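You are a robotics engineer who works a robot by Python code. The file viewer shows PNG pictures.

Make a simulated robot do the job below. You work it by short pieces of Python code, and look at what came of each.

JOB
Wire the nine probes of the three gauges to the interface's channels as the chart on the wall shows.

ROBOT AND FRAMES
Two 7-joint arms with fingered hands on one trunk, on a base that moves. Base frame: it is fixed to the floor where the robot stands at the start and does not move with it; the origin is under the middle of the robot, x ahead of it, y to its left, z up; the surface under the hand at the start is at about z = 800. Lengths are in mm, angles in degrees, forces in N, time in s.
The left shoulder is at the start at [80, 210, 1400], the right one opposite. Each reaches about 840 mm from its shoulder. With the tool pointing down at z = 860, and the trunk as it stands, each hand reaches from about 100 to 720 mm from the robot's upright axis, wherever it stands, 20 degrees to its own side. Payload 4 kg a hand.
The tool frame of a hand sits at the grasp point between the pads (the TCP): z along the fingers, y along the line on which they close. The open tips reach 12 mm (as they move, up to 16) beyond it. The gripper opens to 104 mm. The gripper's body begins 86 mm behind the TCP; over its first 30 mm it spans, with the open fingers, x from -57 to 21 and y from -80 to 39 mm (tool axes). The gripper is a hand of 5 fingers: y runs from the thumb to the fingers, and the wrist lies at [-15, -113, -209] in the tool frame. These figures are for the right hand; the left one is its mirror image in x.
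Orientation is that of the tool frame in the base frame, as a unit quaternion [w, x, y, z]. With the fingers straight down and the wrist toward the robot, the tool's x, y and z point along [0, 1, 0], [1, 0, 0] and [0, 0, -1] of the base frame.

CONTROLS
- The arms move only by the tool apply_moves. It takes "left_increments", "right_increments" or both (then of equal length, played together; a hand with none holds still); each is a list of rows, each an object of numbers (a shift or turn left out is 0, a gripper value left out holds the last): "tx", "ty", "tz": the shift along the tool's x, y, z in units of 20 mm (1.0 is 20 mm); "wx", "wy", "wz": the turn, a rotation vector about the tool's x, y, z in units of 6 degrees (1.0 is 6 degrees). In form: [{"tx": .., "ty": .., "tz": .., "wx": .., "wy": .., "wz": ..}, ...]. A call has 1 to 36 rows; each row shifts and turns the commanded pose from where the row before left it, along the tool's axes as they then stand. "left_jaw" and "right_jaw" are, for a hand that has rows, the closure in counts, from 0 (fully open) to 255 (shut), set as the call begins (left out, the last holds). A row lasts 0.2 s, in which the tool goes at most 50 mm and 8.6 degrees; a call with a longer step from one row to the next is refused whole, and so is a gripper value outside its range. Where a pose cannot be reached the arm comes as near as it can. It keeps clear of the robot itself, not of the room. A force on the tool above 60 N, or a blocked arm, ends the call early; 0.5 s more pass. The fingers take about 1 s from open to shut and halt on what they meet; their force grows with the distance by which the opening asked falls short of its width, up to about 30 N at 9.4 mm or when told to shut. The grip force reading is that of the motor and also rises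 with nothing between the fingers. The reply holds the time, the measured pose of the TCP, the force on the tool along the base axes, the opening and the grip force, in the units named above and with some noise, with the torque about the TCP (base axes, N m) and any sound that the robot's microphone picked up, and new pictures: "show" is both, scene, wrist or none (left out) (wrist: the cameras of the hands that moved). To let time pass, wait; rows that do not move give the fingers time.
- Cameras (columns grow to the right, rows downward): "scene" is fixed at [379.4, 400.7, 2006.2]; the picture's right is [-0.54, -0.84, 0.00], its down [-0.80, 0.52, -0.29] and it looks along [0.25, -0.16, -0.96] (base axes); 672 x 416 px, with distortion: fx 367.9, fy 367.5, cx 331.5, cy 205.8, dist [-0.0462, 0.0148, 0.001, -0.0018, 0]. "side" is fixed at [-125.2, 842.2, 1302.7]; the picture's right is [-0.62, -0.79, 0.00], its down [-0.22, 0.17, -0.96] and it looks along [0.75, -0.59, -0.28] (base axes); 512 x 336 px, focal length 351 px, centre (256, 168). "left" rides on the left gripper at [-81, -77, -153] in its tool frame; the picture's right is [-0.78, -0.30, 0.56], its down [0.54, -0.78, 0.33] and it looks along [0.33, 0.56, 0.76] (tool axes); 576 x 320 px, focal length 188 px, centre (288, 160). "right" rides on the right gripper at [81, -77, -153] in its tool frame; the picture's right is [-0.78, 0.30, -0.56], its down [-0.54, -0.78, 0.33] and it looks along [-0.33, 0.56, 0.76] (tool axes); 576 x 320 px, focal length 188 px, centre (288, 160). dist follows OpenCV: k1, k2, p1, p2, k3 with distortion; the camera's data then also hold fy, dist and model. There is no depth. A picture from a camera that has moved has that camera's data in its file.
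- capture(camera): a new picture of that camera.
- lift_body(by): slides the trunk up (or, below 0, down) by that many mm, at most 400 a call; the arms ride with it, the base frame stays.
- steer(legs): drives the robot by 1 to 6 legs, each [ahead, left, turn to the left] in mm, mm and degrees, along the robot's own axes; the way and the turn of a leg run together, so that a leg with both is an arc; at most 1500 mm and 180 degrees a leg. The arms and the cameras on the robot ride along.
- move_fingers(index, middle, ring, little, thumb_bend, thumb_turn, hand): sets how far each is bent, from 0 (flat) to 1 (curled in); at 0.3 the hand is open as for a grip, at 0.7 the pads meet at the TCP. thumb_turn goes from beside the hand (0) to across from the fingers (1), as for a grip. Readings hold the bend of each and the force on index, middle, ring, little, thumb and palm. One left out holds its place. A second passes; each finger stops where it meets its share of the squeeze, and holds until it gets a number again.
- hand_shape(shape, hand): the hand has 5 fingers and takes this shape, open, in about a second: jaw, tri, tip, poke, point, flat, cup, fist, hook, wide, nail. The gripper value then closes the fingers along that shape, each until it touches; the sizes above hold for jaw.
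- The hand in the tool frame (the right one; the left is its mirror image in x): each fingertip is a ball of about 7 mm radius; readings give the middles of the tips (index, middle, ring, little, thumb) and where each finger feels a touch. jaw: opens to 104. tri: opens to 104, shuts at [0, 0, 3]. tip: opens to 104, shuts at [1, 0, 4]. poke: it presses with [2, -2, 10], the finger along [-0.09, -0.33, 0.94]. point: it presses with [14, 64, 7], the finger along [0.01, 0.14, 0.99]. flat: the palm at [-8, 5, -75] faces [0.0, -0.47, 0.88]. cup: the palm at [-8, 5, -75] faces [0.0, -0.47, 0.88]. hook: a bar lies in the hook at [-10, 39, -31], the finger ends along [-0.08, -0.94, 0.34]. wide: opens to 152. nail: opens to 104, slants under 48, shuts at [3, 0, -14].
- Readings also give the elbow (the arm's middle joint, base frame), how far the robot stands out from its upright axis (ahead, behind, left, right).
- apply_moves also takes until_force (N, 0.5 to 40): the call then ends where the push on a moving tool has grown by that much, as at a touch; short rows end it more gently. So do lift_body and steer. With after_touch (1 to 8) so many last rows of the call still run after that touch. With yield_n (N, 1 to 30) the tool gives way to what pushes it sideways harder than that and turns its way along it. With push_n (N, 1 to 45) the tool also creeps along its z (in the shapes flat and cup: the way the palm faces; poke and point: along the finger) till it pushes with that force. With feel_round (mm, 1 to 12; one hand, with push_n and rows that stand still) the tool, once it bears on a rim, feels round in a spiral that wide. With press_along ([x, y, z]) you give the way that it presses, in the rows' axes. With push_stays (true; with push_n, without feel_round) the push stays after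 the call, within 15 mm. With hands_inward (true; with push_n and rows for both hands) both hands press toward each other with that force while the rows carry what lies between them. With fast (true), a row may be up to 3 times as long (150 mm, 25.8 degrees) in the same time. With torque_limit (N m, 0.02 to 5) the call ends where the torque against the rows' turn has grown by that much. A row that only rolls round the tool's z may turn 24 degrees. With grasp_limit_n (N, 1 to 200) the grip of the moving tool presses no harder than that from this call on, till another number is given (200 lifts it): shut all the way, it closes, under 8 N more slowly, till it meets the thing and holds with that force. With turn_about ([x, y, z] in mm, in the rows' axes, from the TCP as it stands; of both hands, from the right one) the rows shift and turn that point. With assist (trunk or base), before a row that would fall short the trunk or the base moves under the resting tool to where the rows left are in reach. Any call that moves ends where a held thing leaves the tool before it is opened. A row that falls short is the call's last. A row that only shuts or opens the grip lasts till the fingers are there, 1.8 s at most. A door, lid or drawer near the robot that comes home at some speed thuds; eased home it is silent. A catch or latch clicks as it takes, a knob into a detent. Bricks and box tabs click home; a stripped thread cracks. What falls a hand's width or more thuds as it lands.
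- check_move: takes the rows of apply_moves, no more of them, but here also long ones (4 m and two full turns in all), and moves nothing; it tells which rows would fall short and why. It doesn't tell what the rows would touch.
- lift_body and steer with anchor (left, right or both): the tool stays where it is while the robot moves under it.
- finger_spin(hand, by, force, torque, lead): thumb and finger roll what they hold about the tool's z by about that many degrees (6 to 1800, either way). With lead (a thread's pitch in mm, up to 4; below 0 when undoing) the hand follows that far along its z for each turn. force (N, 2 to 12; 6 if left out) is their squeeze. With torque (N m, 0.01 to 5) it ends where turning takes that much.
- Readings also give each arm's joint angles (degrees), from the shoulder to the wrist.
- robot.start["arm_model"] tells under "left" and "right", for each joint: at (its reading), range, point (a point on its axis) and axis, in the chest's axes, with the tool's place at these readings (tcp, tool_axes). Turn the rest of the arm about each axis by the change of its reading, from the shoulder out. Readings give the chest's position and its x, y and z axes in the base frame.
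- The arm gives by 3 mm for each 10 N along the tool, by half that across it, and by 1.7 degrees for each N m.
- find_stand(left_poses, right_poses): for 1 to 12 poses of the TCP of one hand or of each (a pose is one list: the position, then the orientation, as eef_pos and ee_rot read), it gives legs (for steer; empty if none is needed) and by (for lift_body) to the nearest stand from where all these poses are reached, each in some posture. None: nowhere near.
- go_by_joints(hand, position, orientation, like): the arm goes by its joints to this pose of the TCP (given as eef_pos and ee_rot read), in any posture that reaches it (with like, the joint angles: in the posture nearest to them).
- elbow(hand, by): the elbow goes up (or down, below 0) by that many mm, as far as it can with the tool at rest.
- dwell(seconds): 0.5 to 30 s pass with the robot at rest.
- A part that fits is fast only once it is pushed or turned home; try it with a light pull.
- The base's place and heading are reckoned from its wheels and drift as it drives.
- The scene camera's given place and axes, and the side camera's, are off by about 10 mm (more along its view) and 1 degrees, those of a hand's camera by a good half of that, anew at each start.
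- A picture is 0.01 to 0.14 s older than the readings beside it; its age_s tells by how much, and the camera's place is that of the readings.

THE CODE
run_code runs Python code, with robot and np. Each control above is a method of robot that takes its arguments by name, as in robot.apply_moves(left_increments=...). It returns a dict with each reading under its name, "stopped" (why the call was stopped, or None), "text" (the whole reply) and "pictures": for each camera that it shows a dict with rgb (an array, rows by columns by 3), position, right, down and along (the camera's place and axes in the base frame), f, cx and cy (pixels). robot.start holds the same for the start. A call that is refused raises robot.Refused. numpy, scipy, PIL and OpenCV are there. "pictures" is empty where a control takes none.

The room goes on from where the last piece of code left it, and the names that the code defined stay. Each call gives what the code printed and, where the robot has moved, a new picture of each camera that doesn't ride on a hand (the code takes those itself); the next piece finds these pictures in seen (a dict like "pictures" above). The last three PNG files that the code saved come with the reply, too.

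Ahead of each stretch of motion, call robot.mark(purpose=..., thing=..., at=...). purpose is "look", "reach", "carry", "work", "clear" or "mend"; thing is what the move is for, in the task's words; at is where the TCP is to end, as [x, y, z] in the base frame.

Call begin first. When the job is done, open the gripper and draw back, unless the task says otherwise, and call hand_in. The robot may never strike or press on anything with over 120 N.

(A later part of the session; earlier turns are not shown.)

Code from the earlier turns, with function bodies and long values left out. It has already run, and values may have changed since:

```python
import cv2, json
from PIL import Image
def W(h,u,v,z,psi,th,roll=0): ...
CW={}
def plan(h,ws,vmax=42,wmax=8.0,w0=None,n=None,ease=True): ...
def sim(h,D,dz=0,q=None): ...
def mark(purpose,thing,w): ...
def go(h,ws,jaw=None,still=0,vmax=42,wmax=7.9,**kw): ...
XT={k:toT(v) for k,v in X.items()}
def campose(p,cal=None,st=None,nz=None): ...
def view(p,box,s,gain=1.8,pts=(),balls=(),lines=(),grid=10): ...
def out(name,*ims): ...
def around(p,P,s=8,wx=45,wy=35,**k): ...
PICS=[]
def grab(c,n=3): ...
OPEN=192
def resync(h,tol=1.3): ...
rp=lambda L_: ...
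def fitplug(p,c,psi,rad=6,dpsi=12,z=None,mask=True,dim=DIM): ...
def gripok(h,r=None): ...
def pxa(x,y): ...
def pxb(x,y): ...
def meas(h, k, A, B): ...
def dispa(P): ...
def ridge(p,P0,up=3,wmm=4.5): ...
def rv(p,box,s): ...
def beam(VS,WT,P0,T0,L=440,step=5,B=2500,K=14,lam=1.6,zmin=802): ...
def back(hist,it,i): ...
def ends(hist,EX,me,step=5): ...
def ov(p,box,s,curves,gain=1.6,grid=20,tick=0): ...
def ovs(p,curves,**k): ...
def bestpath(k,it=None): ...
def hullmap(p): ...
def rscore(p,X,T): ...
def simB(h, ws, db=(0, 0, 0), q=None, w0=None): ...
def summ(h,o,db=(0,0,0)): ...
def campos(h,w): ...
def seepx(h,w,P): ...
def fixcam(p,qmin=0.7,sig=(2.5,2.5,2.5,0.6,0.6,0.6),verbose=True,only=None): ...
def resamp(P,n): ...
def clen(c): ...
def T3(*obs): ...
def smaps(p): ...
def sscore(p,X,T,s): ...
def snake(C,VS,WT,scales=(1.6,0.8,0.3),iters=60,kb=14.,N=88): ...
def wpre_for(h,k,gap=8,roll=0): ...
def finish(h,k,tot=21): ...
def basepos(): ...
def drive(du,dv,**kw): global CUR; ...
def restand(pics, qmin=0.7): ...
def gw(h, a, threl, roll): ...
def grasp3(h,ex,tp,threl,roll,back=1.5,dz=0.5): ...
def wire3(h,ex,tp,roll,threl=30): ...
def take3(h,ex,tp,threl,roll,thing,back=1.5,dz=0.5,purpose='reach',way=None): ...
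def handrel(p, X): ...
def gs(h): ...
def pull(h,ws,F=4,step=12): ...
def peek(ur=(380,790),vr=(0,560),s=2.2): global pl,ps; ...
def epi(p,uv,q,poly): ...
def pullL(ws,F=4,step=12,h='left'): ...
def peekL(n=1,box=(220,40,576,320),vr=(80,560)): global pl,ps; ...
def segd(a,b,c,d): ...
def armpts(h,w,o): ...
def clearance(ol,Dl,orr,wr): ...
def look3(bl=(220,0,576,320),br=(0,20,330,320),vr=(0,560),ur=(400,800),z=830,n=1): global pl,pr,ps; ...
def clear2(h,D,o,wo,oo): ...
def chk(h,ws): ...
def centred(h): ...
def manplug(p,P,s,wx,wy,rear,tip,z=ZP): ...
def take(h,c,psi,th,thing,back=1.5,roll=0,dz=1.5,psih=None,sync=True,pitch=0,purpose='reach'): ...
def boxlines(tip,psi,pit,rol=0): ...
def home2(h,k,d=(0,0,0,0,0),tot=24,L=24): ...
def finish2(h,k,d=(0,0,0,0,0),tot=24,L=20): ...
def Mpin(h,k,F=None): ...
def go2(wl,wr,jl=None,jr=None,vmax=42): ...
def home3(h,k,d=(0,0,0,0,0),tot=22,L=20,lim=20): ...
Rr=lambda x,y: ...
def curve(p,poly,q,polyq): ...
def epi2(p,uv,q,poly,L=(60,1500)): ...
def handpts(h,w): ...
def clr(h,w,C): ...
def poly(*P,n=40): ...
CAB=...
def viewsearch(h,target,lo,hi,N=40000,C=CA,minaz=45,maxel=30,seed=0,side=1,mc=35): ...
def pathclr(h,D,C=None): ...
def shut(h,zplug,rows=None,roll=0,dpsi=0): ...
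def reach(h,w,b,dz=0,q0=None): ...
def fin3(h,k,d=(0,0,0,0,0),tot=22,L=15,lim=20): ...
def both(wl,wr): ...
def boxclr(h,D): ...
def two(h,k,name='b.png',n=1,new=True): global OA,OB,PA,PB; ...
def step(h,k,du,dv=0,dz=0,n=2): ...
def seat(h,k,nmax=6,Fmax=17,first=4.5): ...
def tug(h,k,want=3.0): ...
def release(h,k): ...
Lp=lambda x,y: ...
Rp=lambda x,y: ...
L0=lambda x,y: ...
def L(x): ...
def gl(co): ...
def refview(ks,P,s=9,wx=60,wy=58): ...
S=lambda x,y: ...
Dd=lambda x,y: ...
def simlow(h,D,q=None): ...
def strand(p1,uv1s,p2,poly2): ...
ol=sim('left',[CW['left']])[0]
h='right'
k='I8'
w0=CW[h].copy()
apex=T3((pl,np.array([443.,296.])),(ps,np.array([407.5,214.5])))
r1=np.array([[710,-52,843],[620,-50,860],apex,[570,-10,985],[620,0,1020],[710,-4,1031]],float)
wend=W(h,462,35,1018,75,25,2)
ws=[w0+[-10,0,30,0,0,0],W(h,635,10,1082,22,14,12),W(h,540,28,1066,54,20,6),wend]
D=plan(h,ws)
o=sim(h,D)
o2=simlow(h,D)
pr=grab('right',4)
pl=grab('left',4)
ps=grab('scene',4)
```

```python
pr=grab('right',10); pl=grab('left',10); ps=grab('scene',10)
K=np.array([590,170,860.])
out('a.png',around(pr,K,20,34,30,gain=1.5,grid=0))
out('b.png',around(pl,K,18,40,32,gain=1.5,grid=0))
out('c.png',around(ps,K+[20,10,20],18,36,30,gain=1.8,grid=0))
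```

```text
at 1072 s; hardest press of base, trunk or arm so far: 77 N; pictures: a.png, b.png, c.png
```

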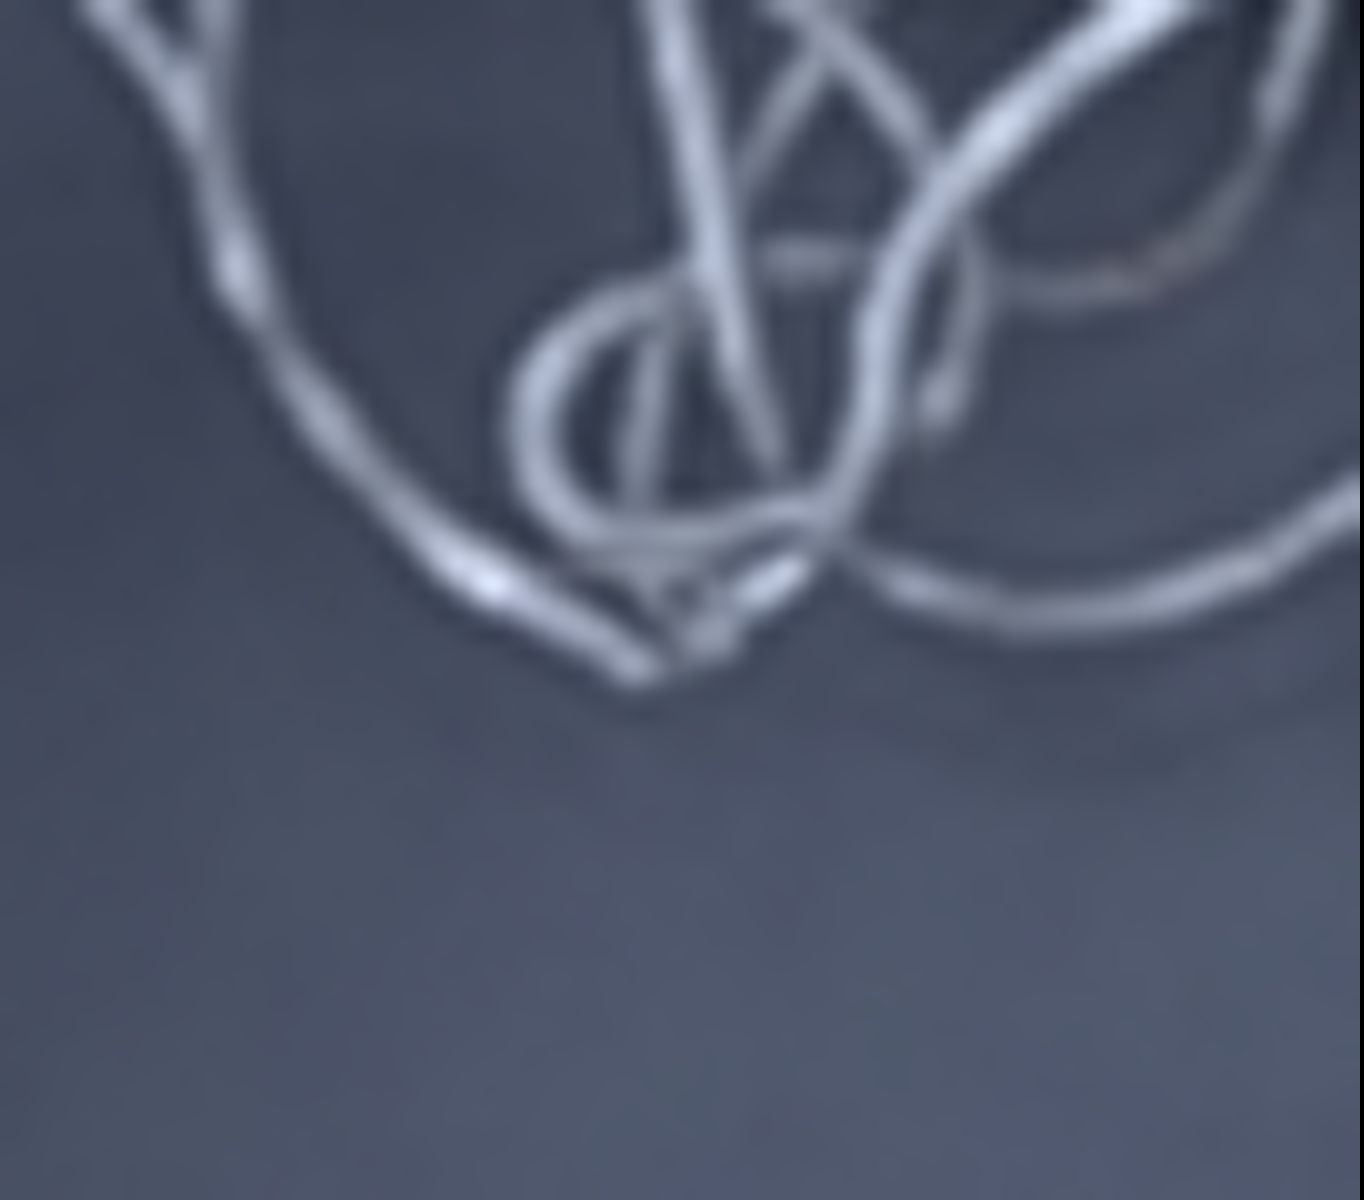

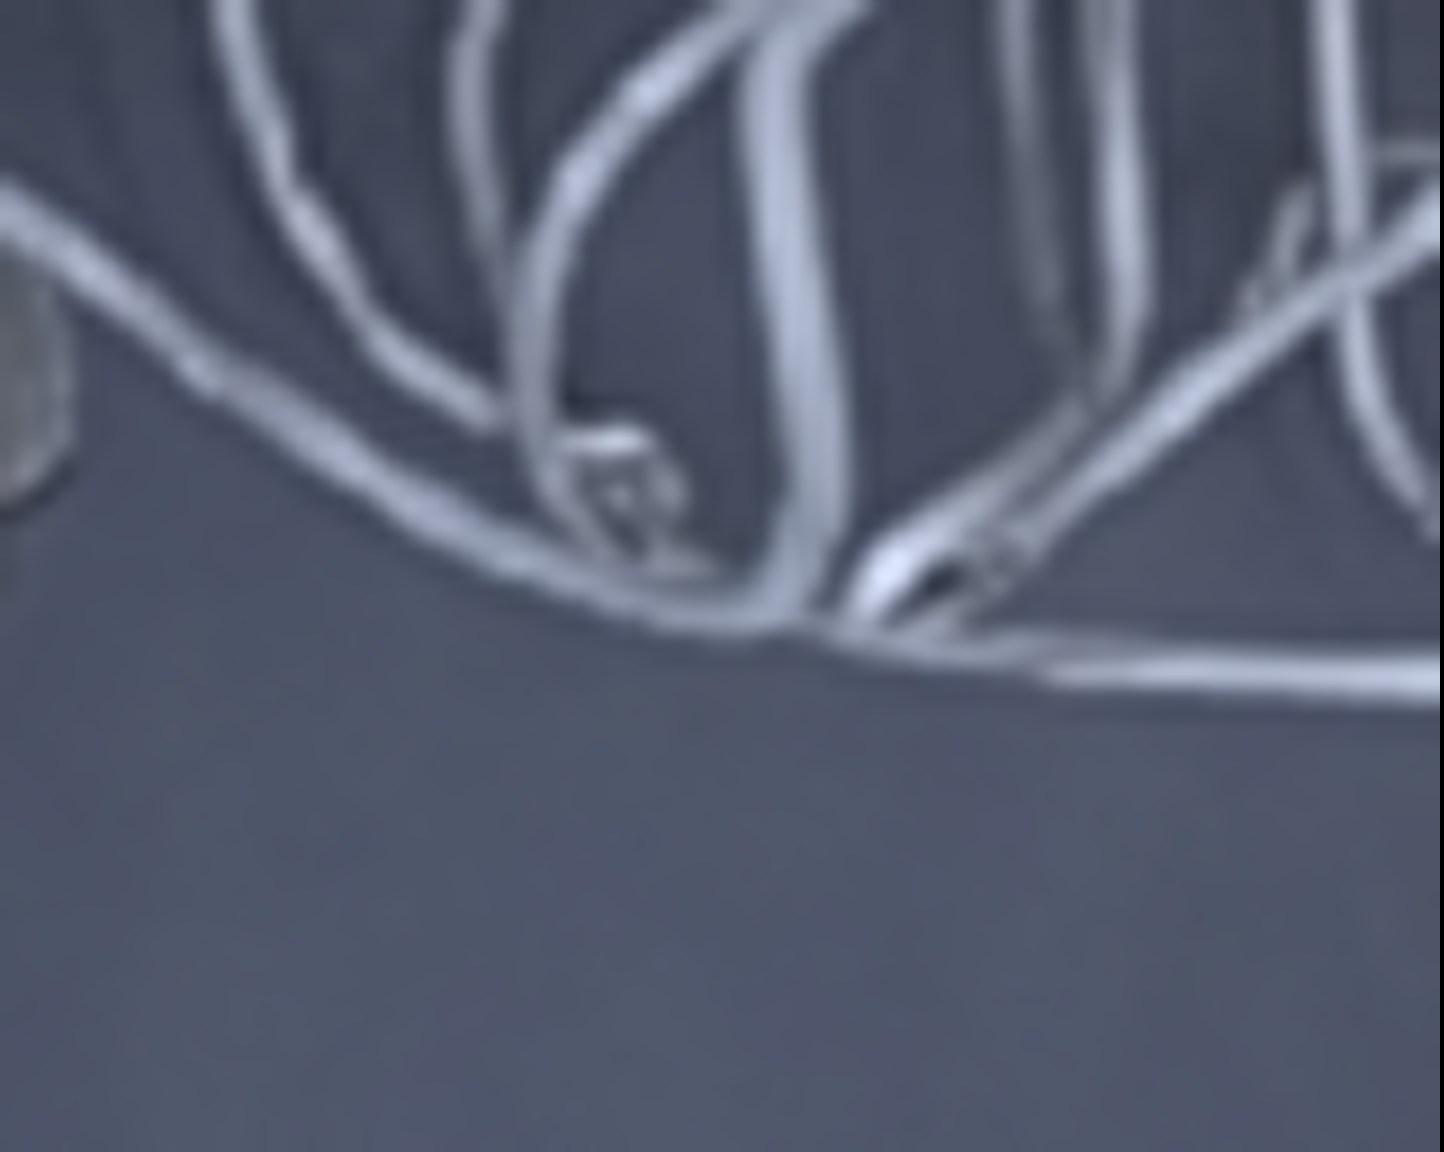

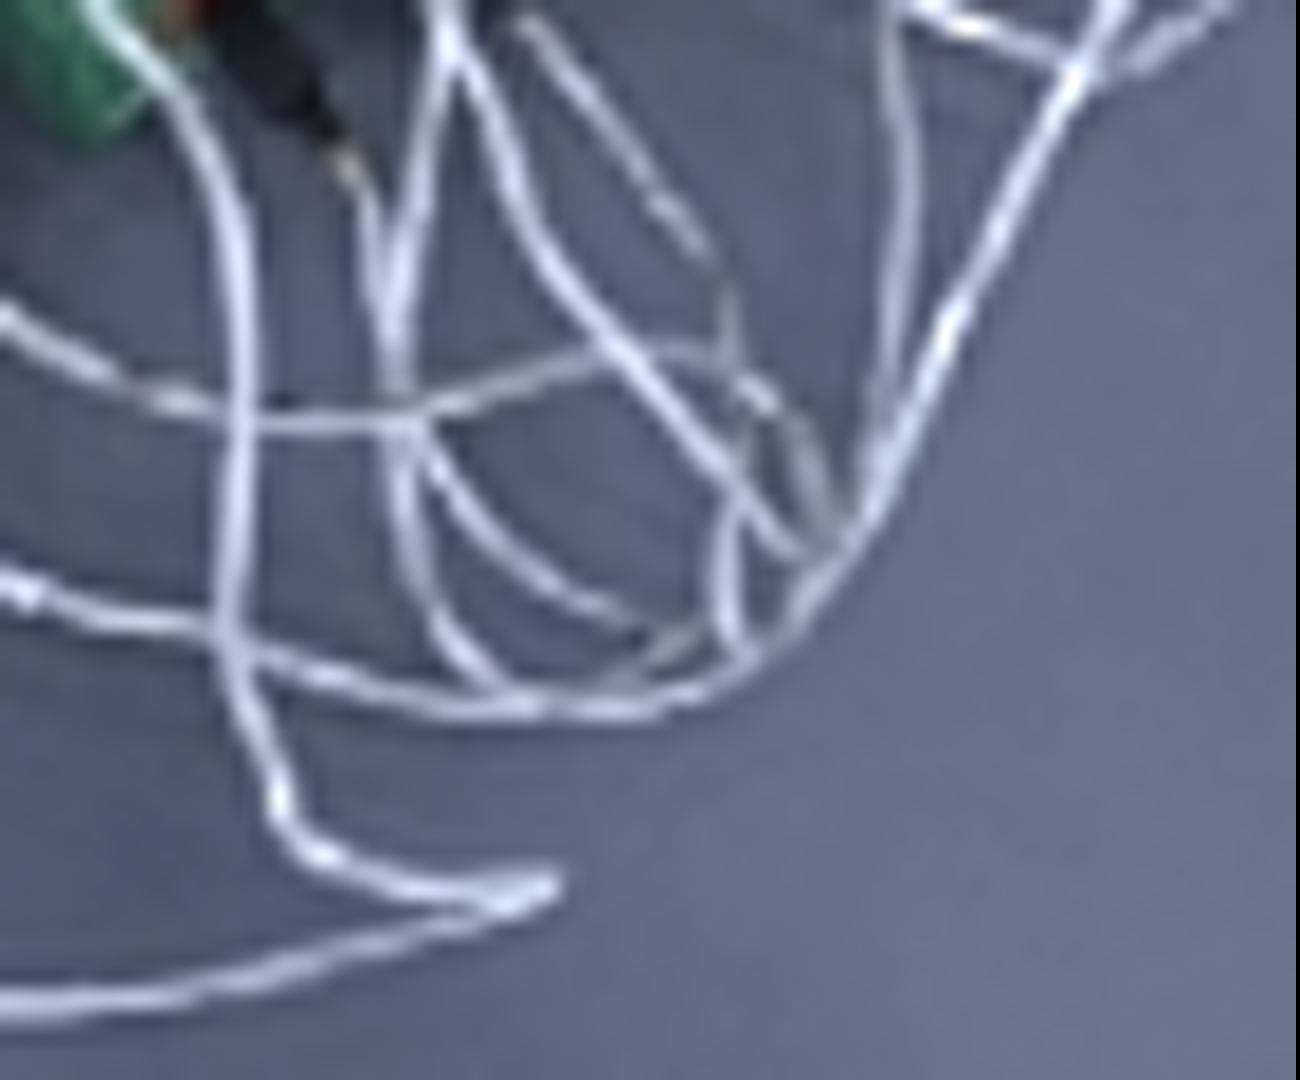

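```python
cands=[]
for q in PICS[-40:]:
    C,R=campose(q)
    if q['rgb'].shape[1]==576 and C[1]<200 and C[2]<1060 and C[2]>990: cands.append(q); print(np.round(C))
ims=[around(q,K+[15,0,10],9,46,42,gain=1.7,grid=0) for q in (cands[0],cands[-1])]
out('a.png',*ims)
# seating: model neck ends against the pictures
ks=['I%d'%i for i in range(1,10)]
out('b.png',view(pl,(355,30,560,200),7,gain=1.5,grid=0,pts=[XT[k_]+[-37.5,0,0] for k_ in ks]+[XT[k_] for k_ in ks]))
kg=['BA','BB','BC','DA','DB','DC','WA','WB','WC']
out('c.png',view(pl,(262,95,445,215),8,gain=1.9,grid=0,pts=[XT[k_]+[-37.5,0,0] for k_ in kg]+[XT[k_] for k_ in kg]))
```

```text
[ 376.   96. 1014.]
[ 508. -209. 1023.]
at 1072 s; hardest press of base, trunk or arm so far: 77 N; pictures: a.png, b.png, c.png
```

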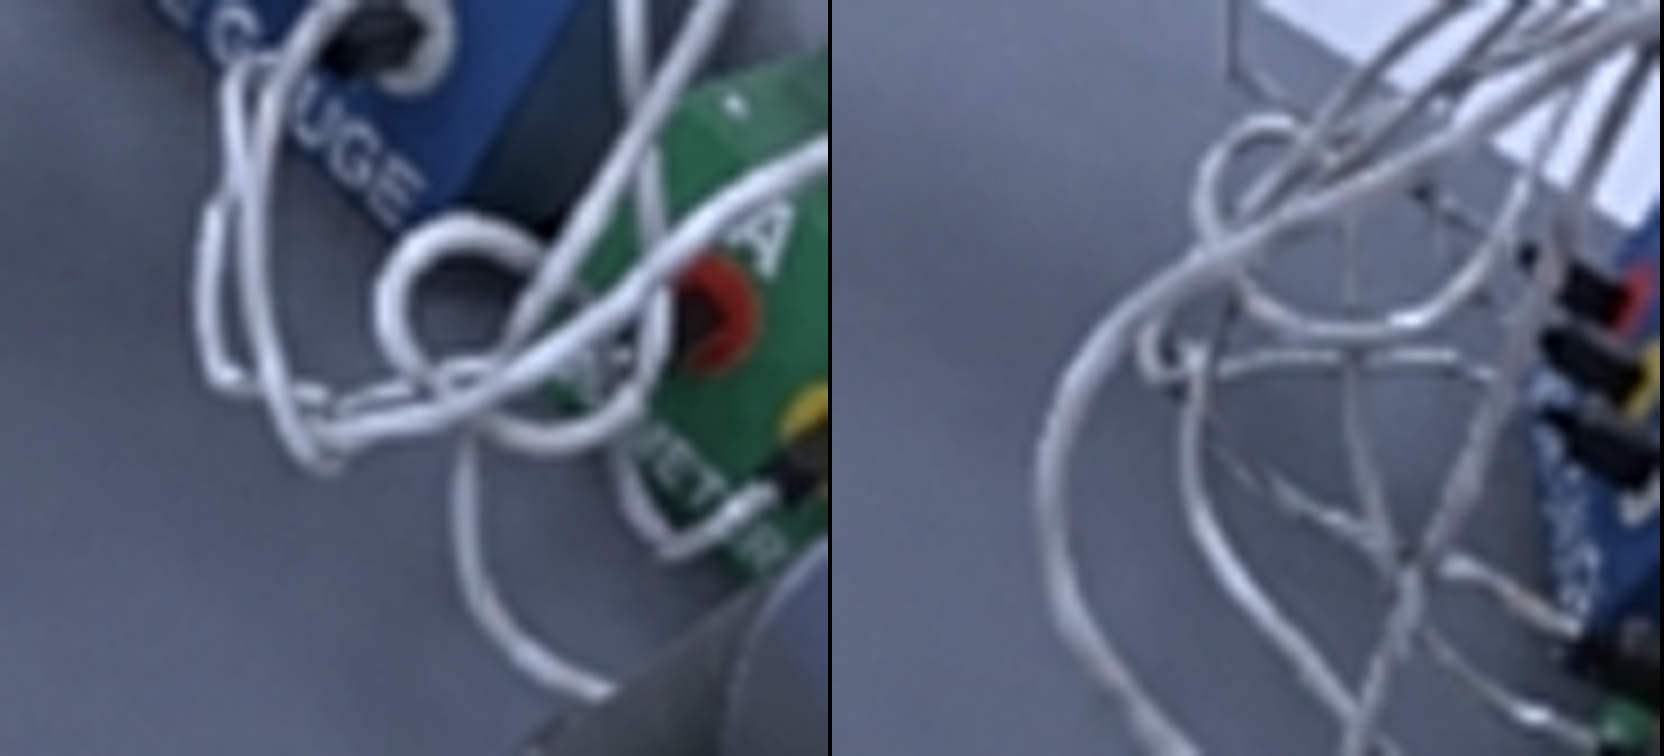

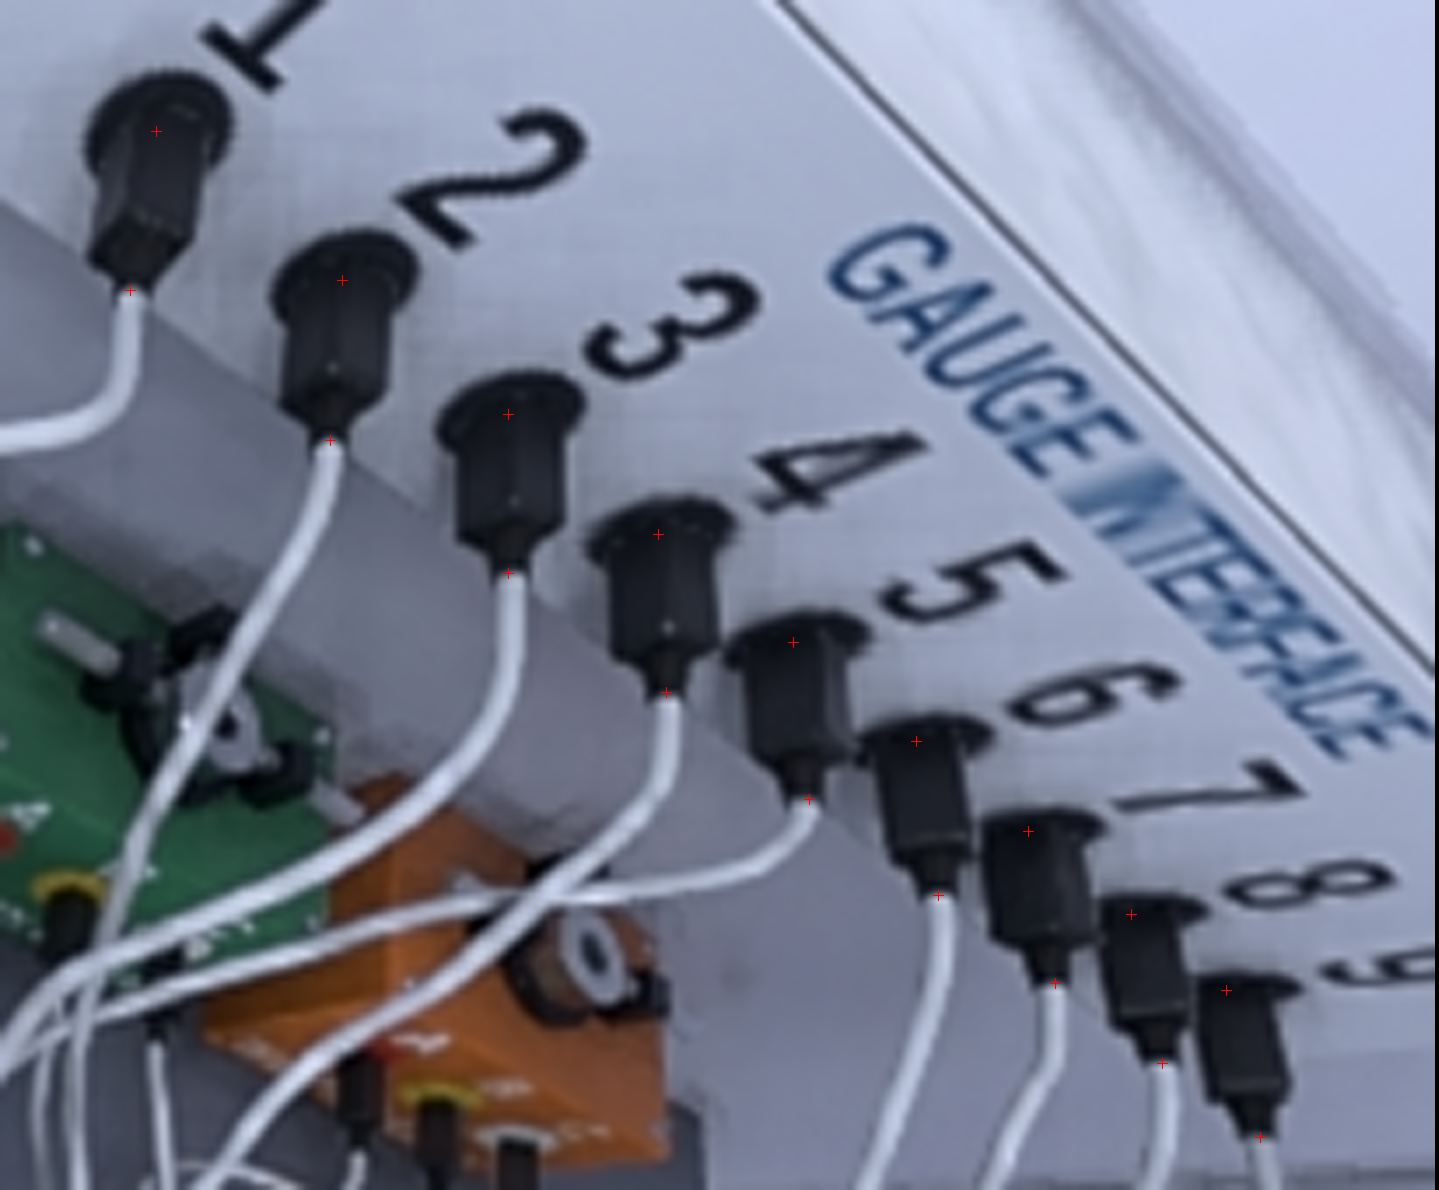

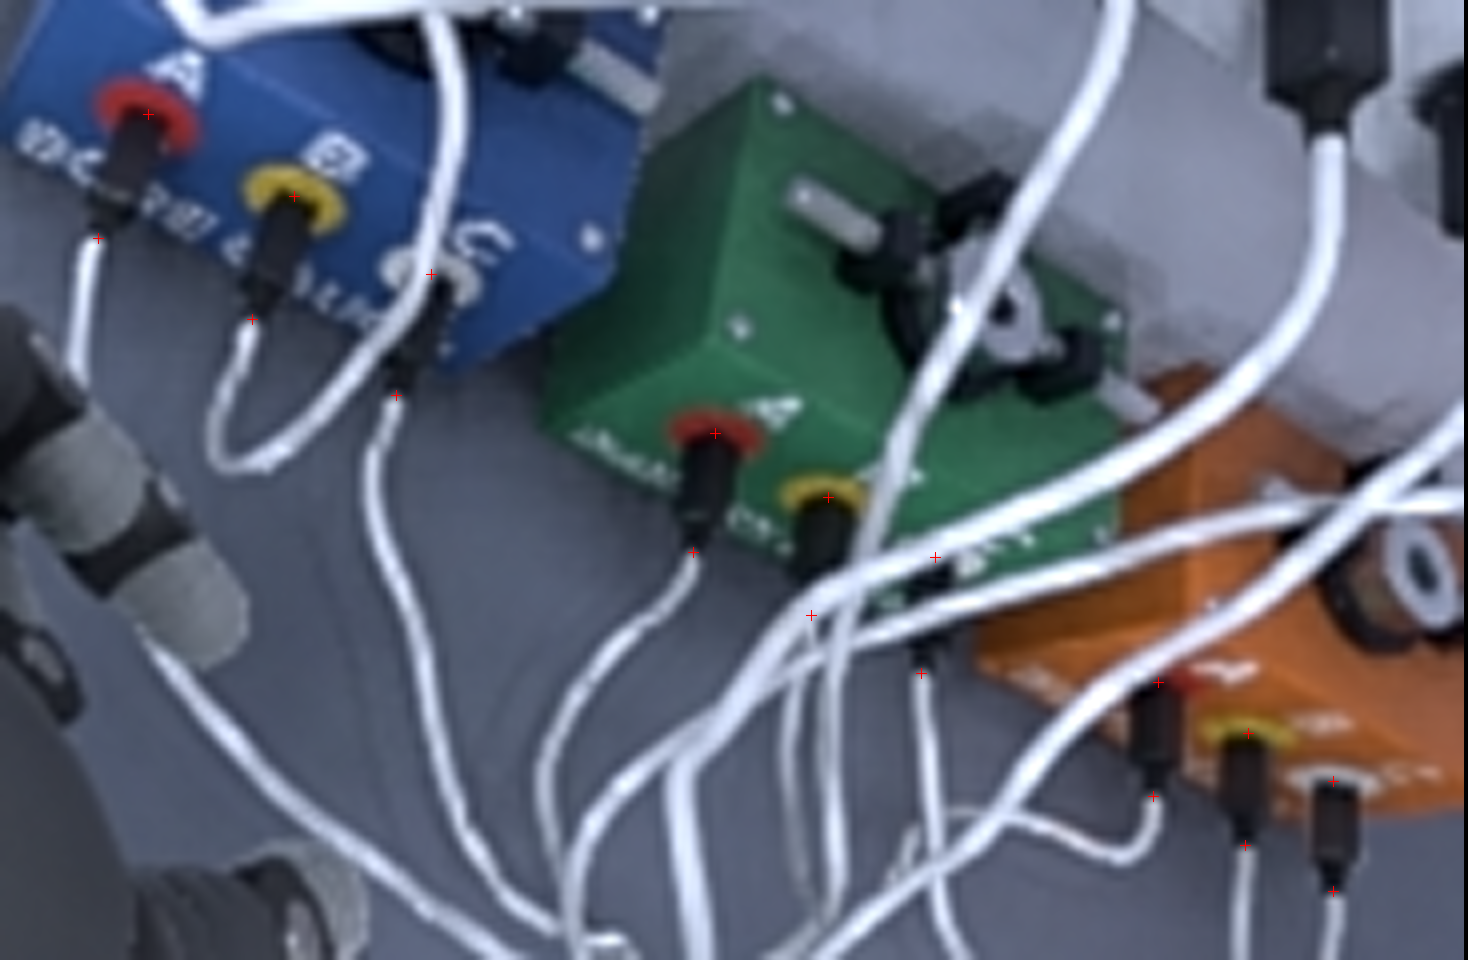

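```python
resync('left',1.8); resync('right',1.8)
wl=W('left',475,385,1010,-66,42,-16); wr=W('right',440,55,990,76,20,2)
for hh,ww in (('left',wl),('right',wr)):
    D=plan(hh,[ww]); print(hh,len(D),[m[0] for m in pathclr(hh,D)]); print(summ(hh,sim(hh,D))); print(summ(hh,simlow(hh,D))); chk(hh,[ww])
print(CW)
```

```text
left 4 [61, 96, 131, 148]
q[-49, -32, 90, 111, 70, -84, 17] err0 m31/31 elb[103, 361, 1075]
q[-67, -11, 123, 111, 53, -104, 6] err0 m11/11 elb[192, 288, 1031]
4 every row is in reach
right 2 [91, 99]
q[-79, -12, 15, 127, -28, -90, 80] err0 m20/17 elb[210, -242, 1038]
q[-73, -11, 10, 127, -28, -89, 79] err0 m20/17 elb[204, -239, 1038]
2 every row is in reach
{'left': array([571.7, 336.6, 979.6, -62.3,  54.3, -23.8]), 'right': array([ 462.5,   32.8, 1015.1,   75.3,   25. ,    2.4])}
at 1072 s; hardest press of base, trunk or arm so far: 77 N; pictures: scene, side
```

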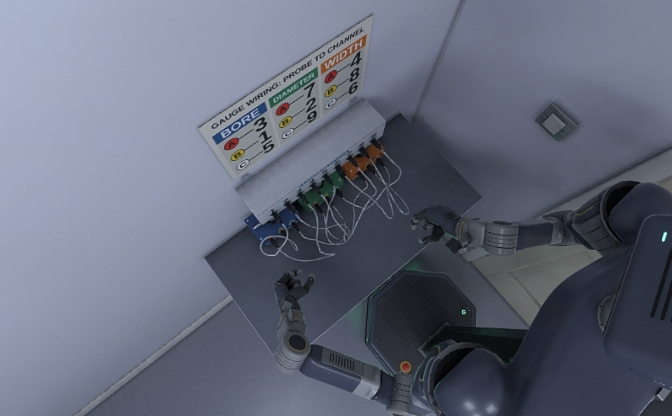

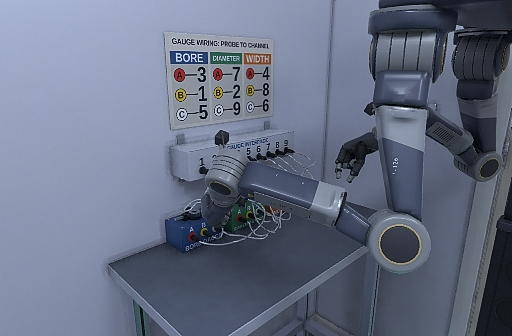

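```python
mark('clear','the wired leads',wl)
go2([wl],[wr],0,0,vmax=28)
ps=grab('scene',4); pd=grab('side',4); pl=grab('left',3)
out('a.png',view(ps,(190,90,430,280),4,gain=1.8,grid=0),view(pd,(150,110,340,270),4.5,gain=1.6,grid=0))
out('b.png',view(pl,(200,0,576,300),3.6,gain=1.6,grid=0))
s0=robot.start['pictures']['scene']; s0=dict(s0); s0['rgb']=np.asarray(s0['rgb'],np.float32)
out('c.png',cv2.resize(np.clip(s0['rgb'][90:155,520:595]*1.8,0,255),None,fx=8,fy=8,interpolation=cv2.INTER_CUBIC).clip(0,255).astype(np.uint8),view(ps,(520,90,595,155),8,gain=1.8,grid=0))
```

```text
left w [ 475.5  384.1 1010.1  -65.8   42.1  -16.1] dcmd [ 0.5 -0.9  0.1  0.2  0.1 -0.1] F [-1.6 -0.6  0.6] wid 96.9 gf 0.2 q [-51 -18 102 111  60 -96  11] elb [ 158  315 1043] cz 1328.4
right w [438.5  54.  993.4  75.6  19.9   1.7] dcmd [-1.5 -1.   3.4 -0.4 -0.1 -0.3] F [0.5 0.1 0.2] wid 98.4 gf 0.1 q [-89 -12  23 128 -28 -92  83] elb [ 226 -246 1042] cz 1328.4
at 1080 s; hardest press of base, trunk or arm so far: 77 N; pictures: scene, side, a.png, b.png, c.png
```

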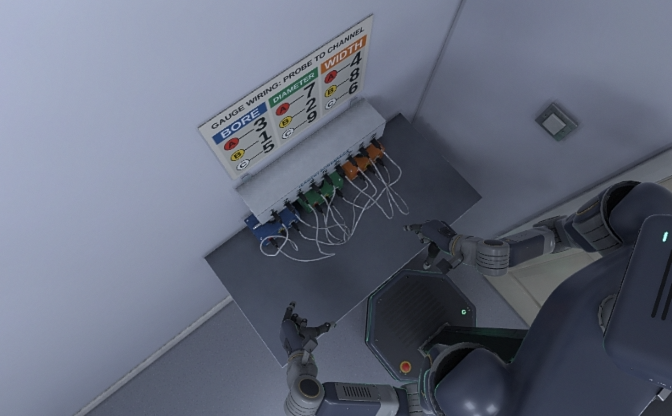

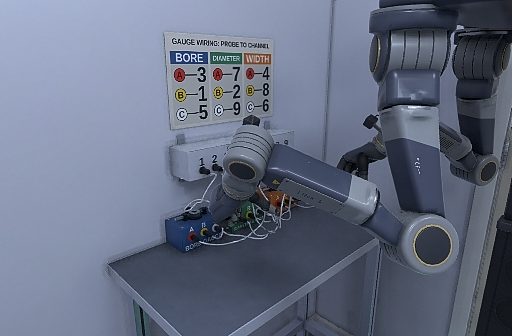

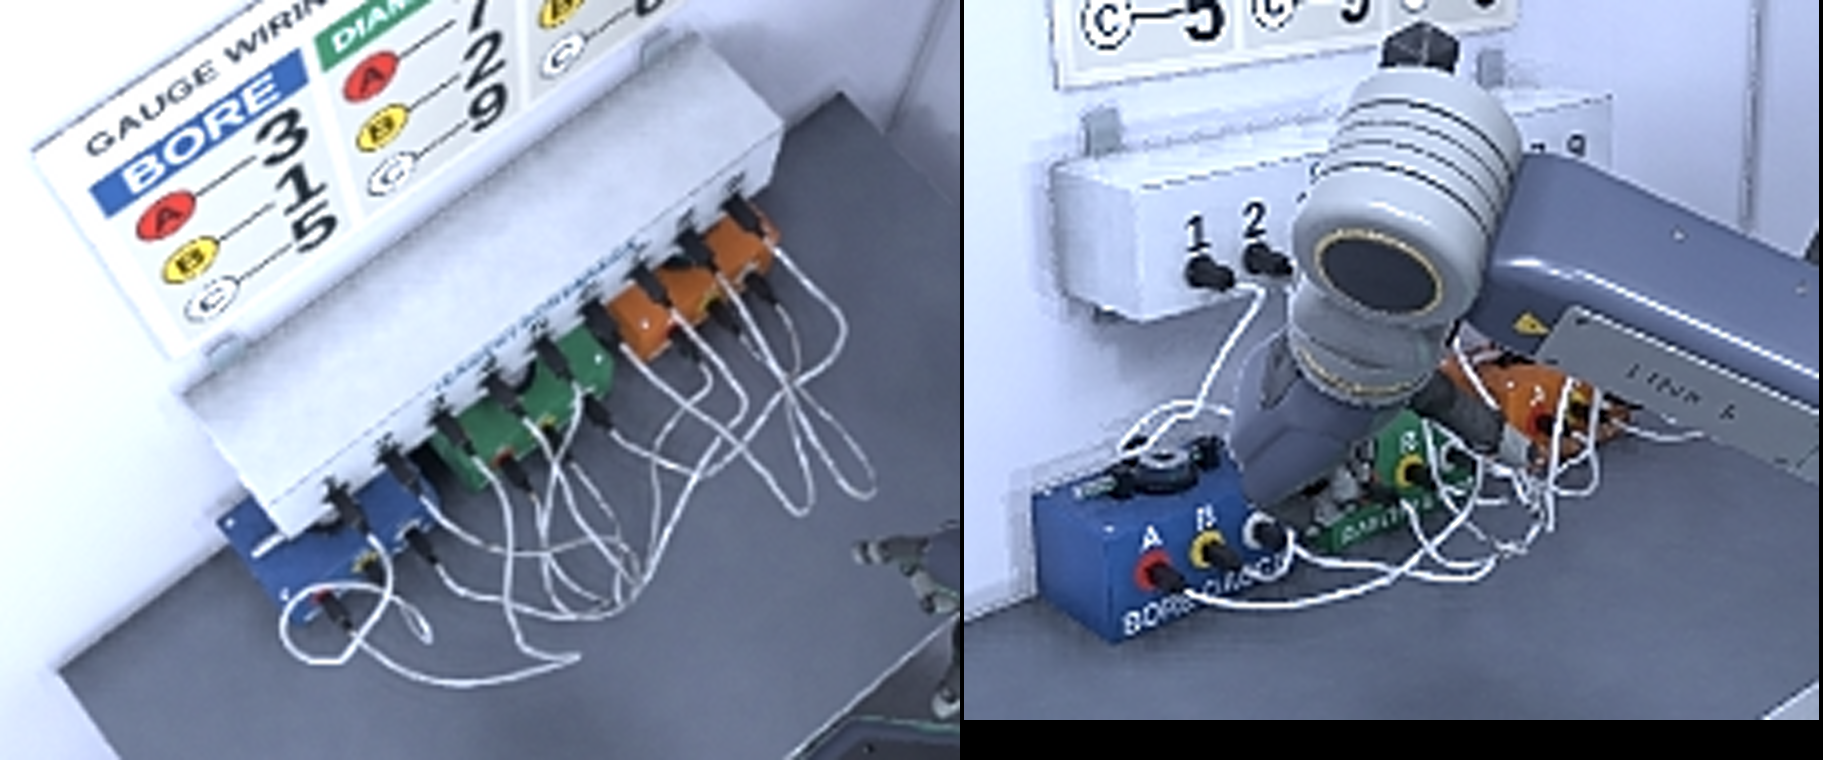

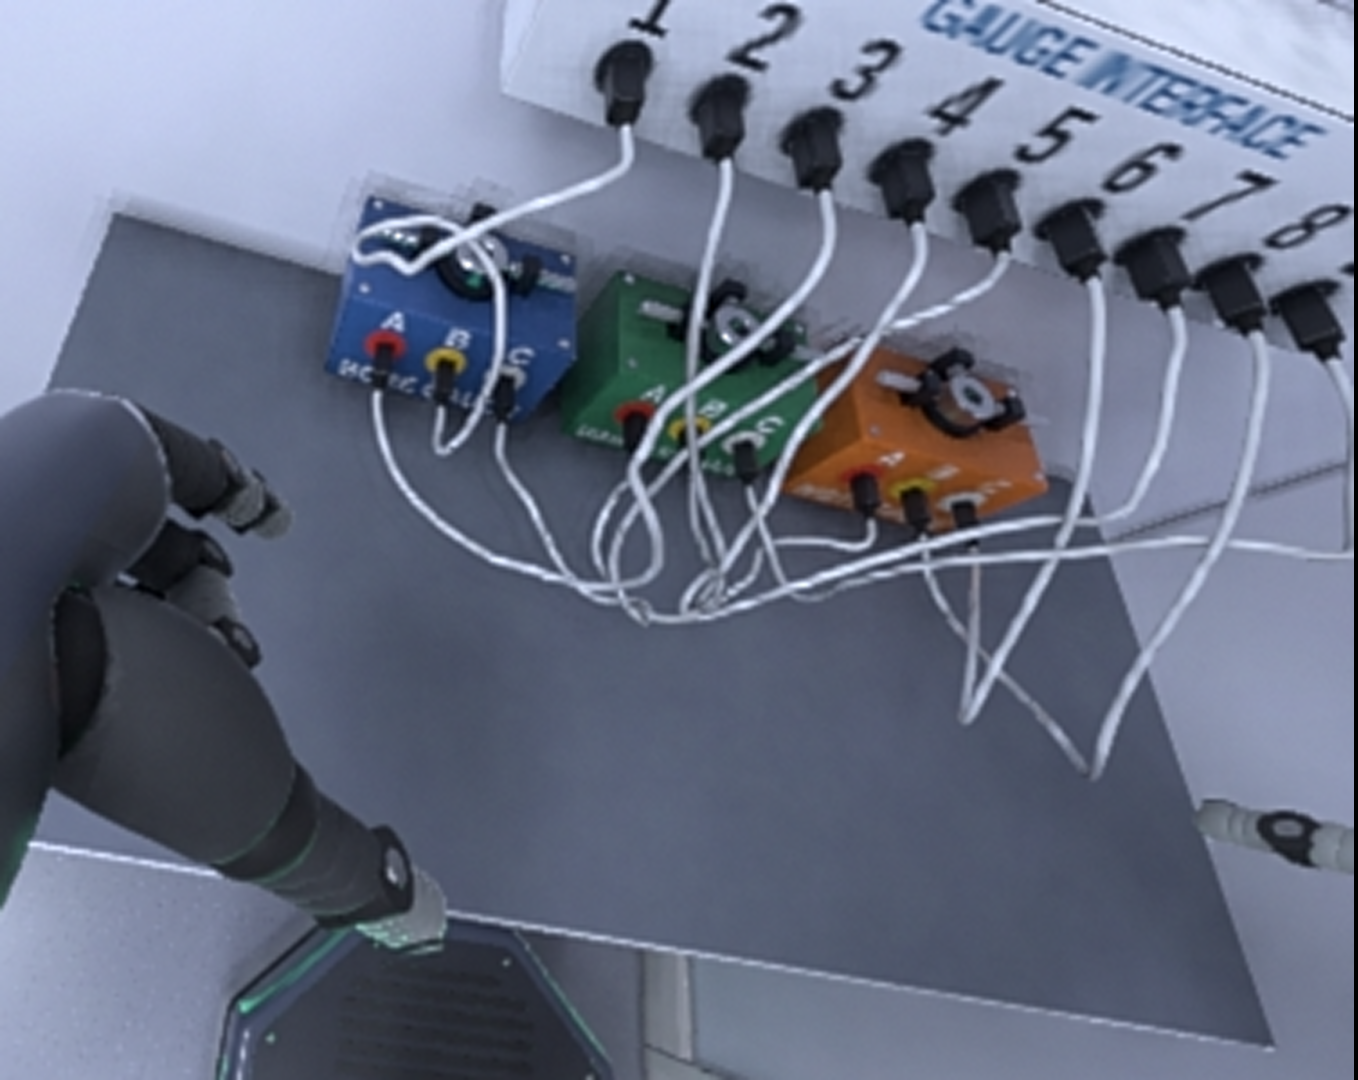

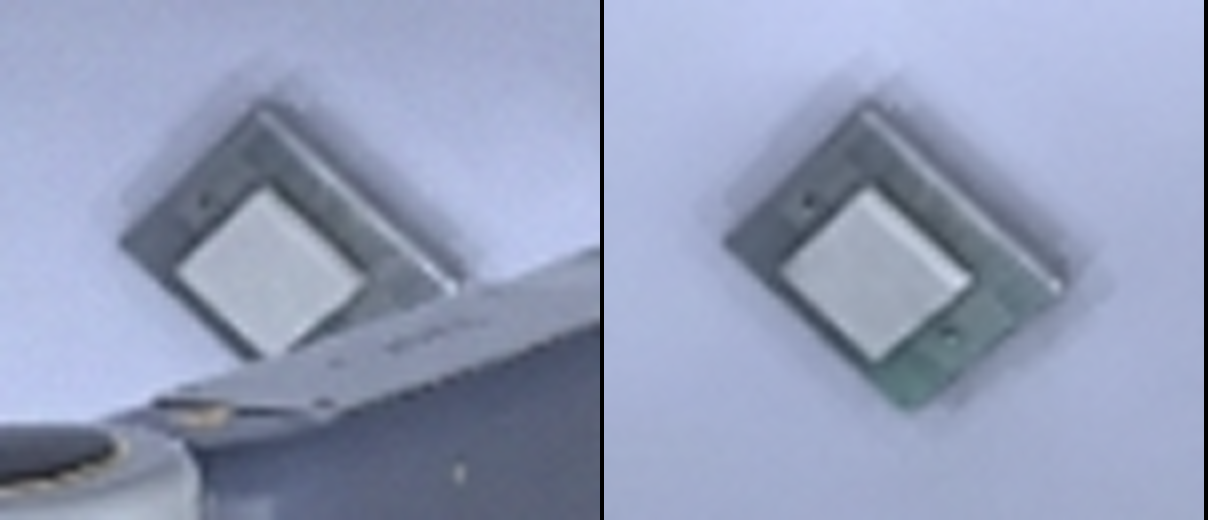

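```python
sc=[q for q in PICS if q['rgb'].shape[1]==672]; print(len(PICS),len(sc))
def cr(q): return cv2.resize(np.clip(np.asarray(q['rgb'],np.float32)[97:147,530:584]*1.8,0,255),None,fx=6,fy=6,interpolation=cv2.INTER_CUBIC).clip(0,255).astype(np.uint8)
idx=list(range(min(8,len(sc))))+[len(sc)//2,len(sc)-1]
ims=[cr(s0)]+[cr(sc[i]) for i in idx]; ims=ims[:5]+ims[5:9]+ims[-1:]
Image.fromarray(np.vstack([np.hstack(ims[:5]),np.hstack(ims[5:10])])).save('a.png')
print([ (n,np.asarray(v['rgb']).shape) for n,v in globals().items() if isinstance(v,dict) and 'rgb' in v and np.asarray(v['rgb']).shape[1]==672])
print({k_:v for k_,v in sc[0].items() if k_!='rgb'})
```

```text
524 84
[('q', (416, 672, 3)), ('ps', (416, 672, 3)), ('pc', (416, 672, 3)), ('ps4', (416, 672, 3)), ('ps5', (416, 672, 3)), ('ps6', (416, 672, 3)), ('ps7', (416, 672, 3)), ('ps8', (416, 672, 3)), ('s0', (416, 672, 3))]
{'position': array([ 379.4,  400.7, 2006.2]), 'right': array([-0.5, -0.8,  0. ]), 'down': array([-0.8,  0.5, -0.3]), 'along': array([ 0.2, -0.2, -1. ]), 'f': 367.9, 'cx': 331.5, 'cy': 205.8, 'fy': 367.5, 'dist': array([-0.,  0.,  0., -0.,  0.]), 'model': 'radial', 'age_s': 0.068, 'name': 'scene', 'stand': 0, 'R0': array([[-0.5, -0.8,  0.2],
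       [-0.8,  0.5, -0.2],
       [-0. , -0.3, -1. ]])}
at 1080 s; hardest press of base, trunk or arm so far: 77 N; pictures: a.png
```

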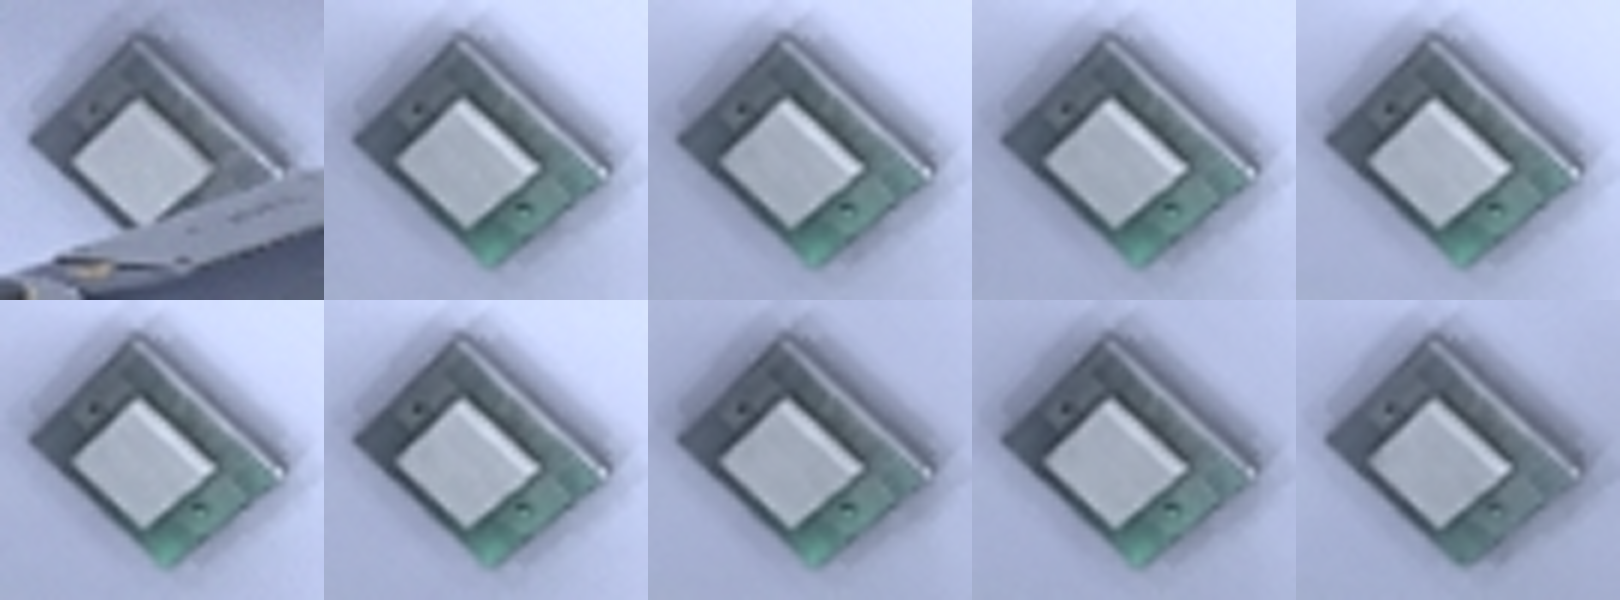

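Request:
hand_in()

```text
Handed in.
```

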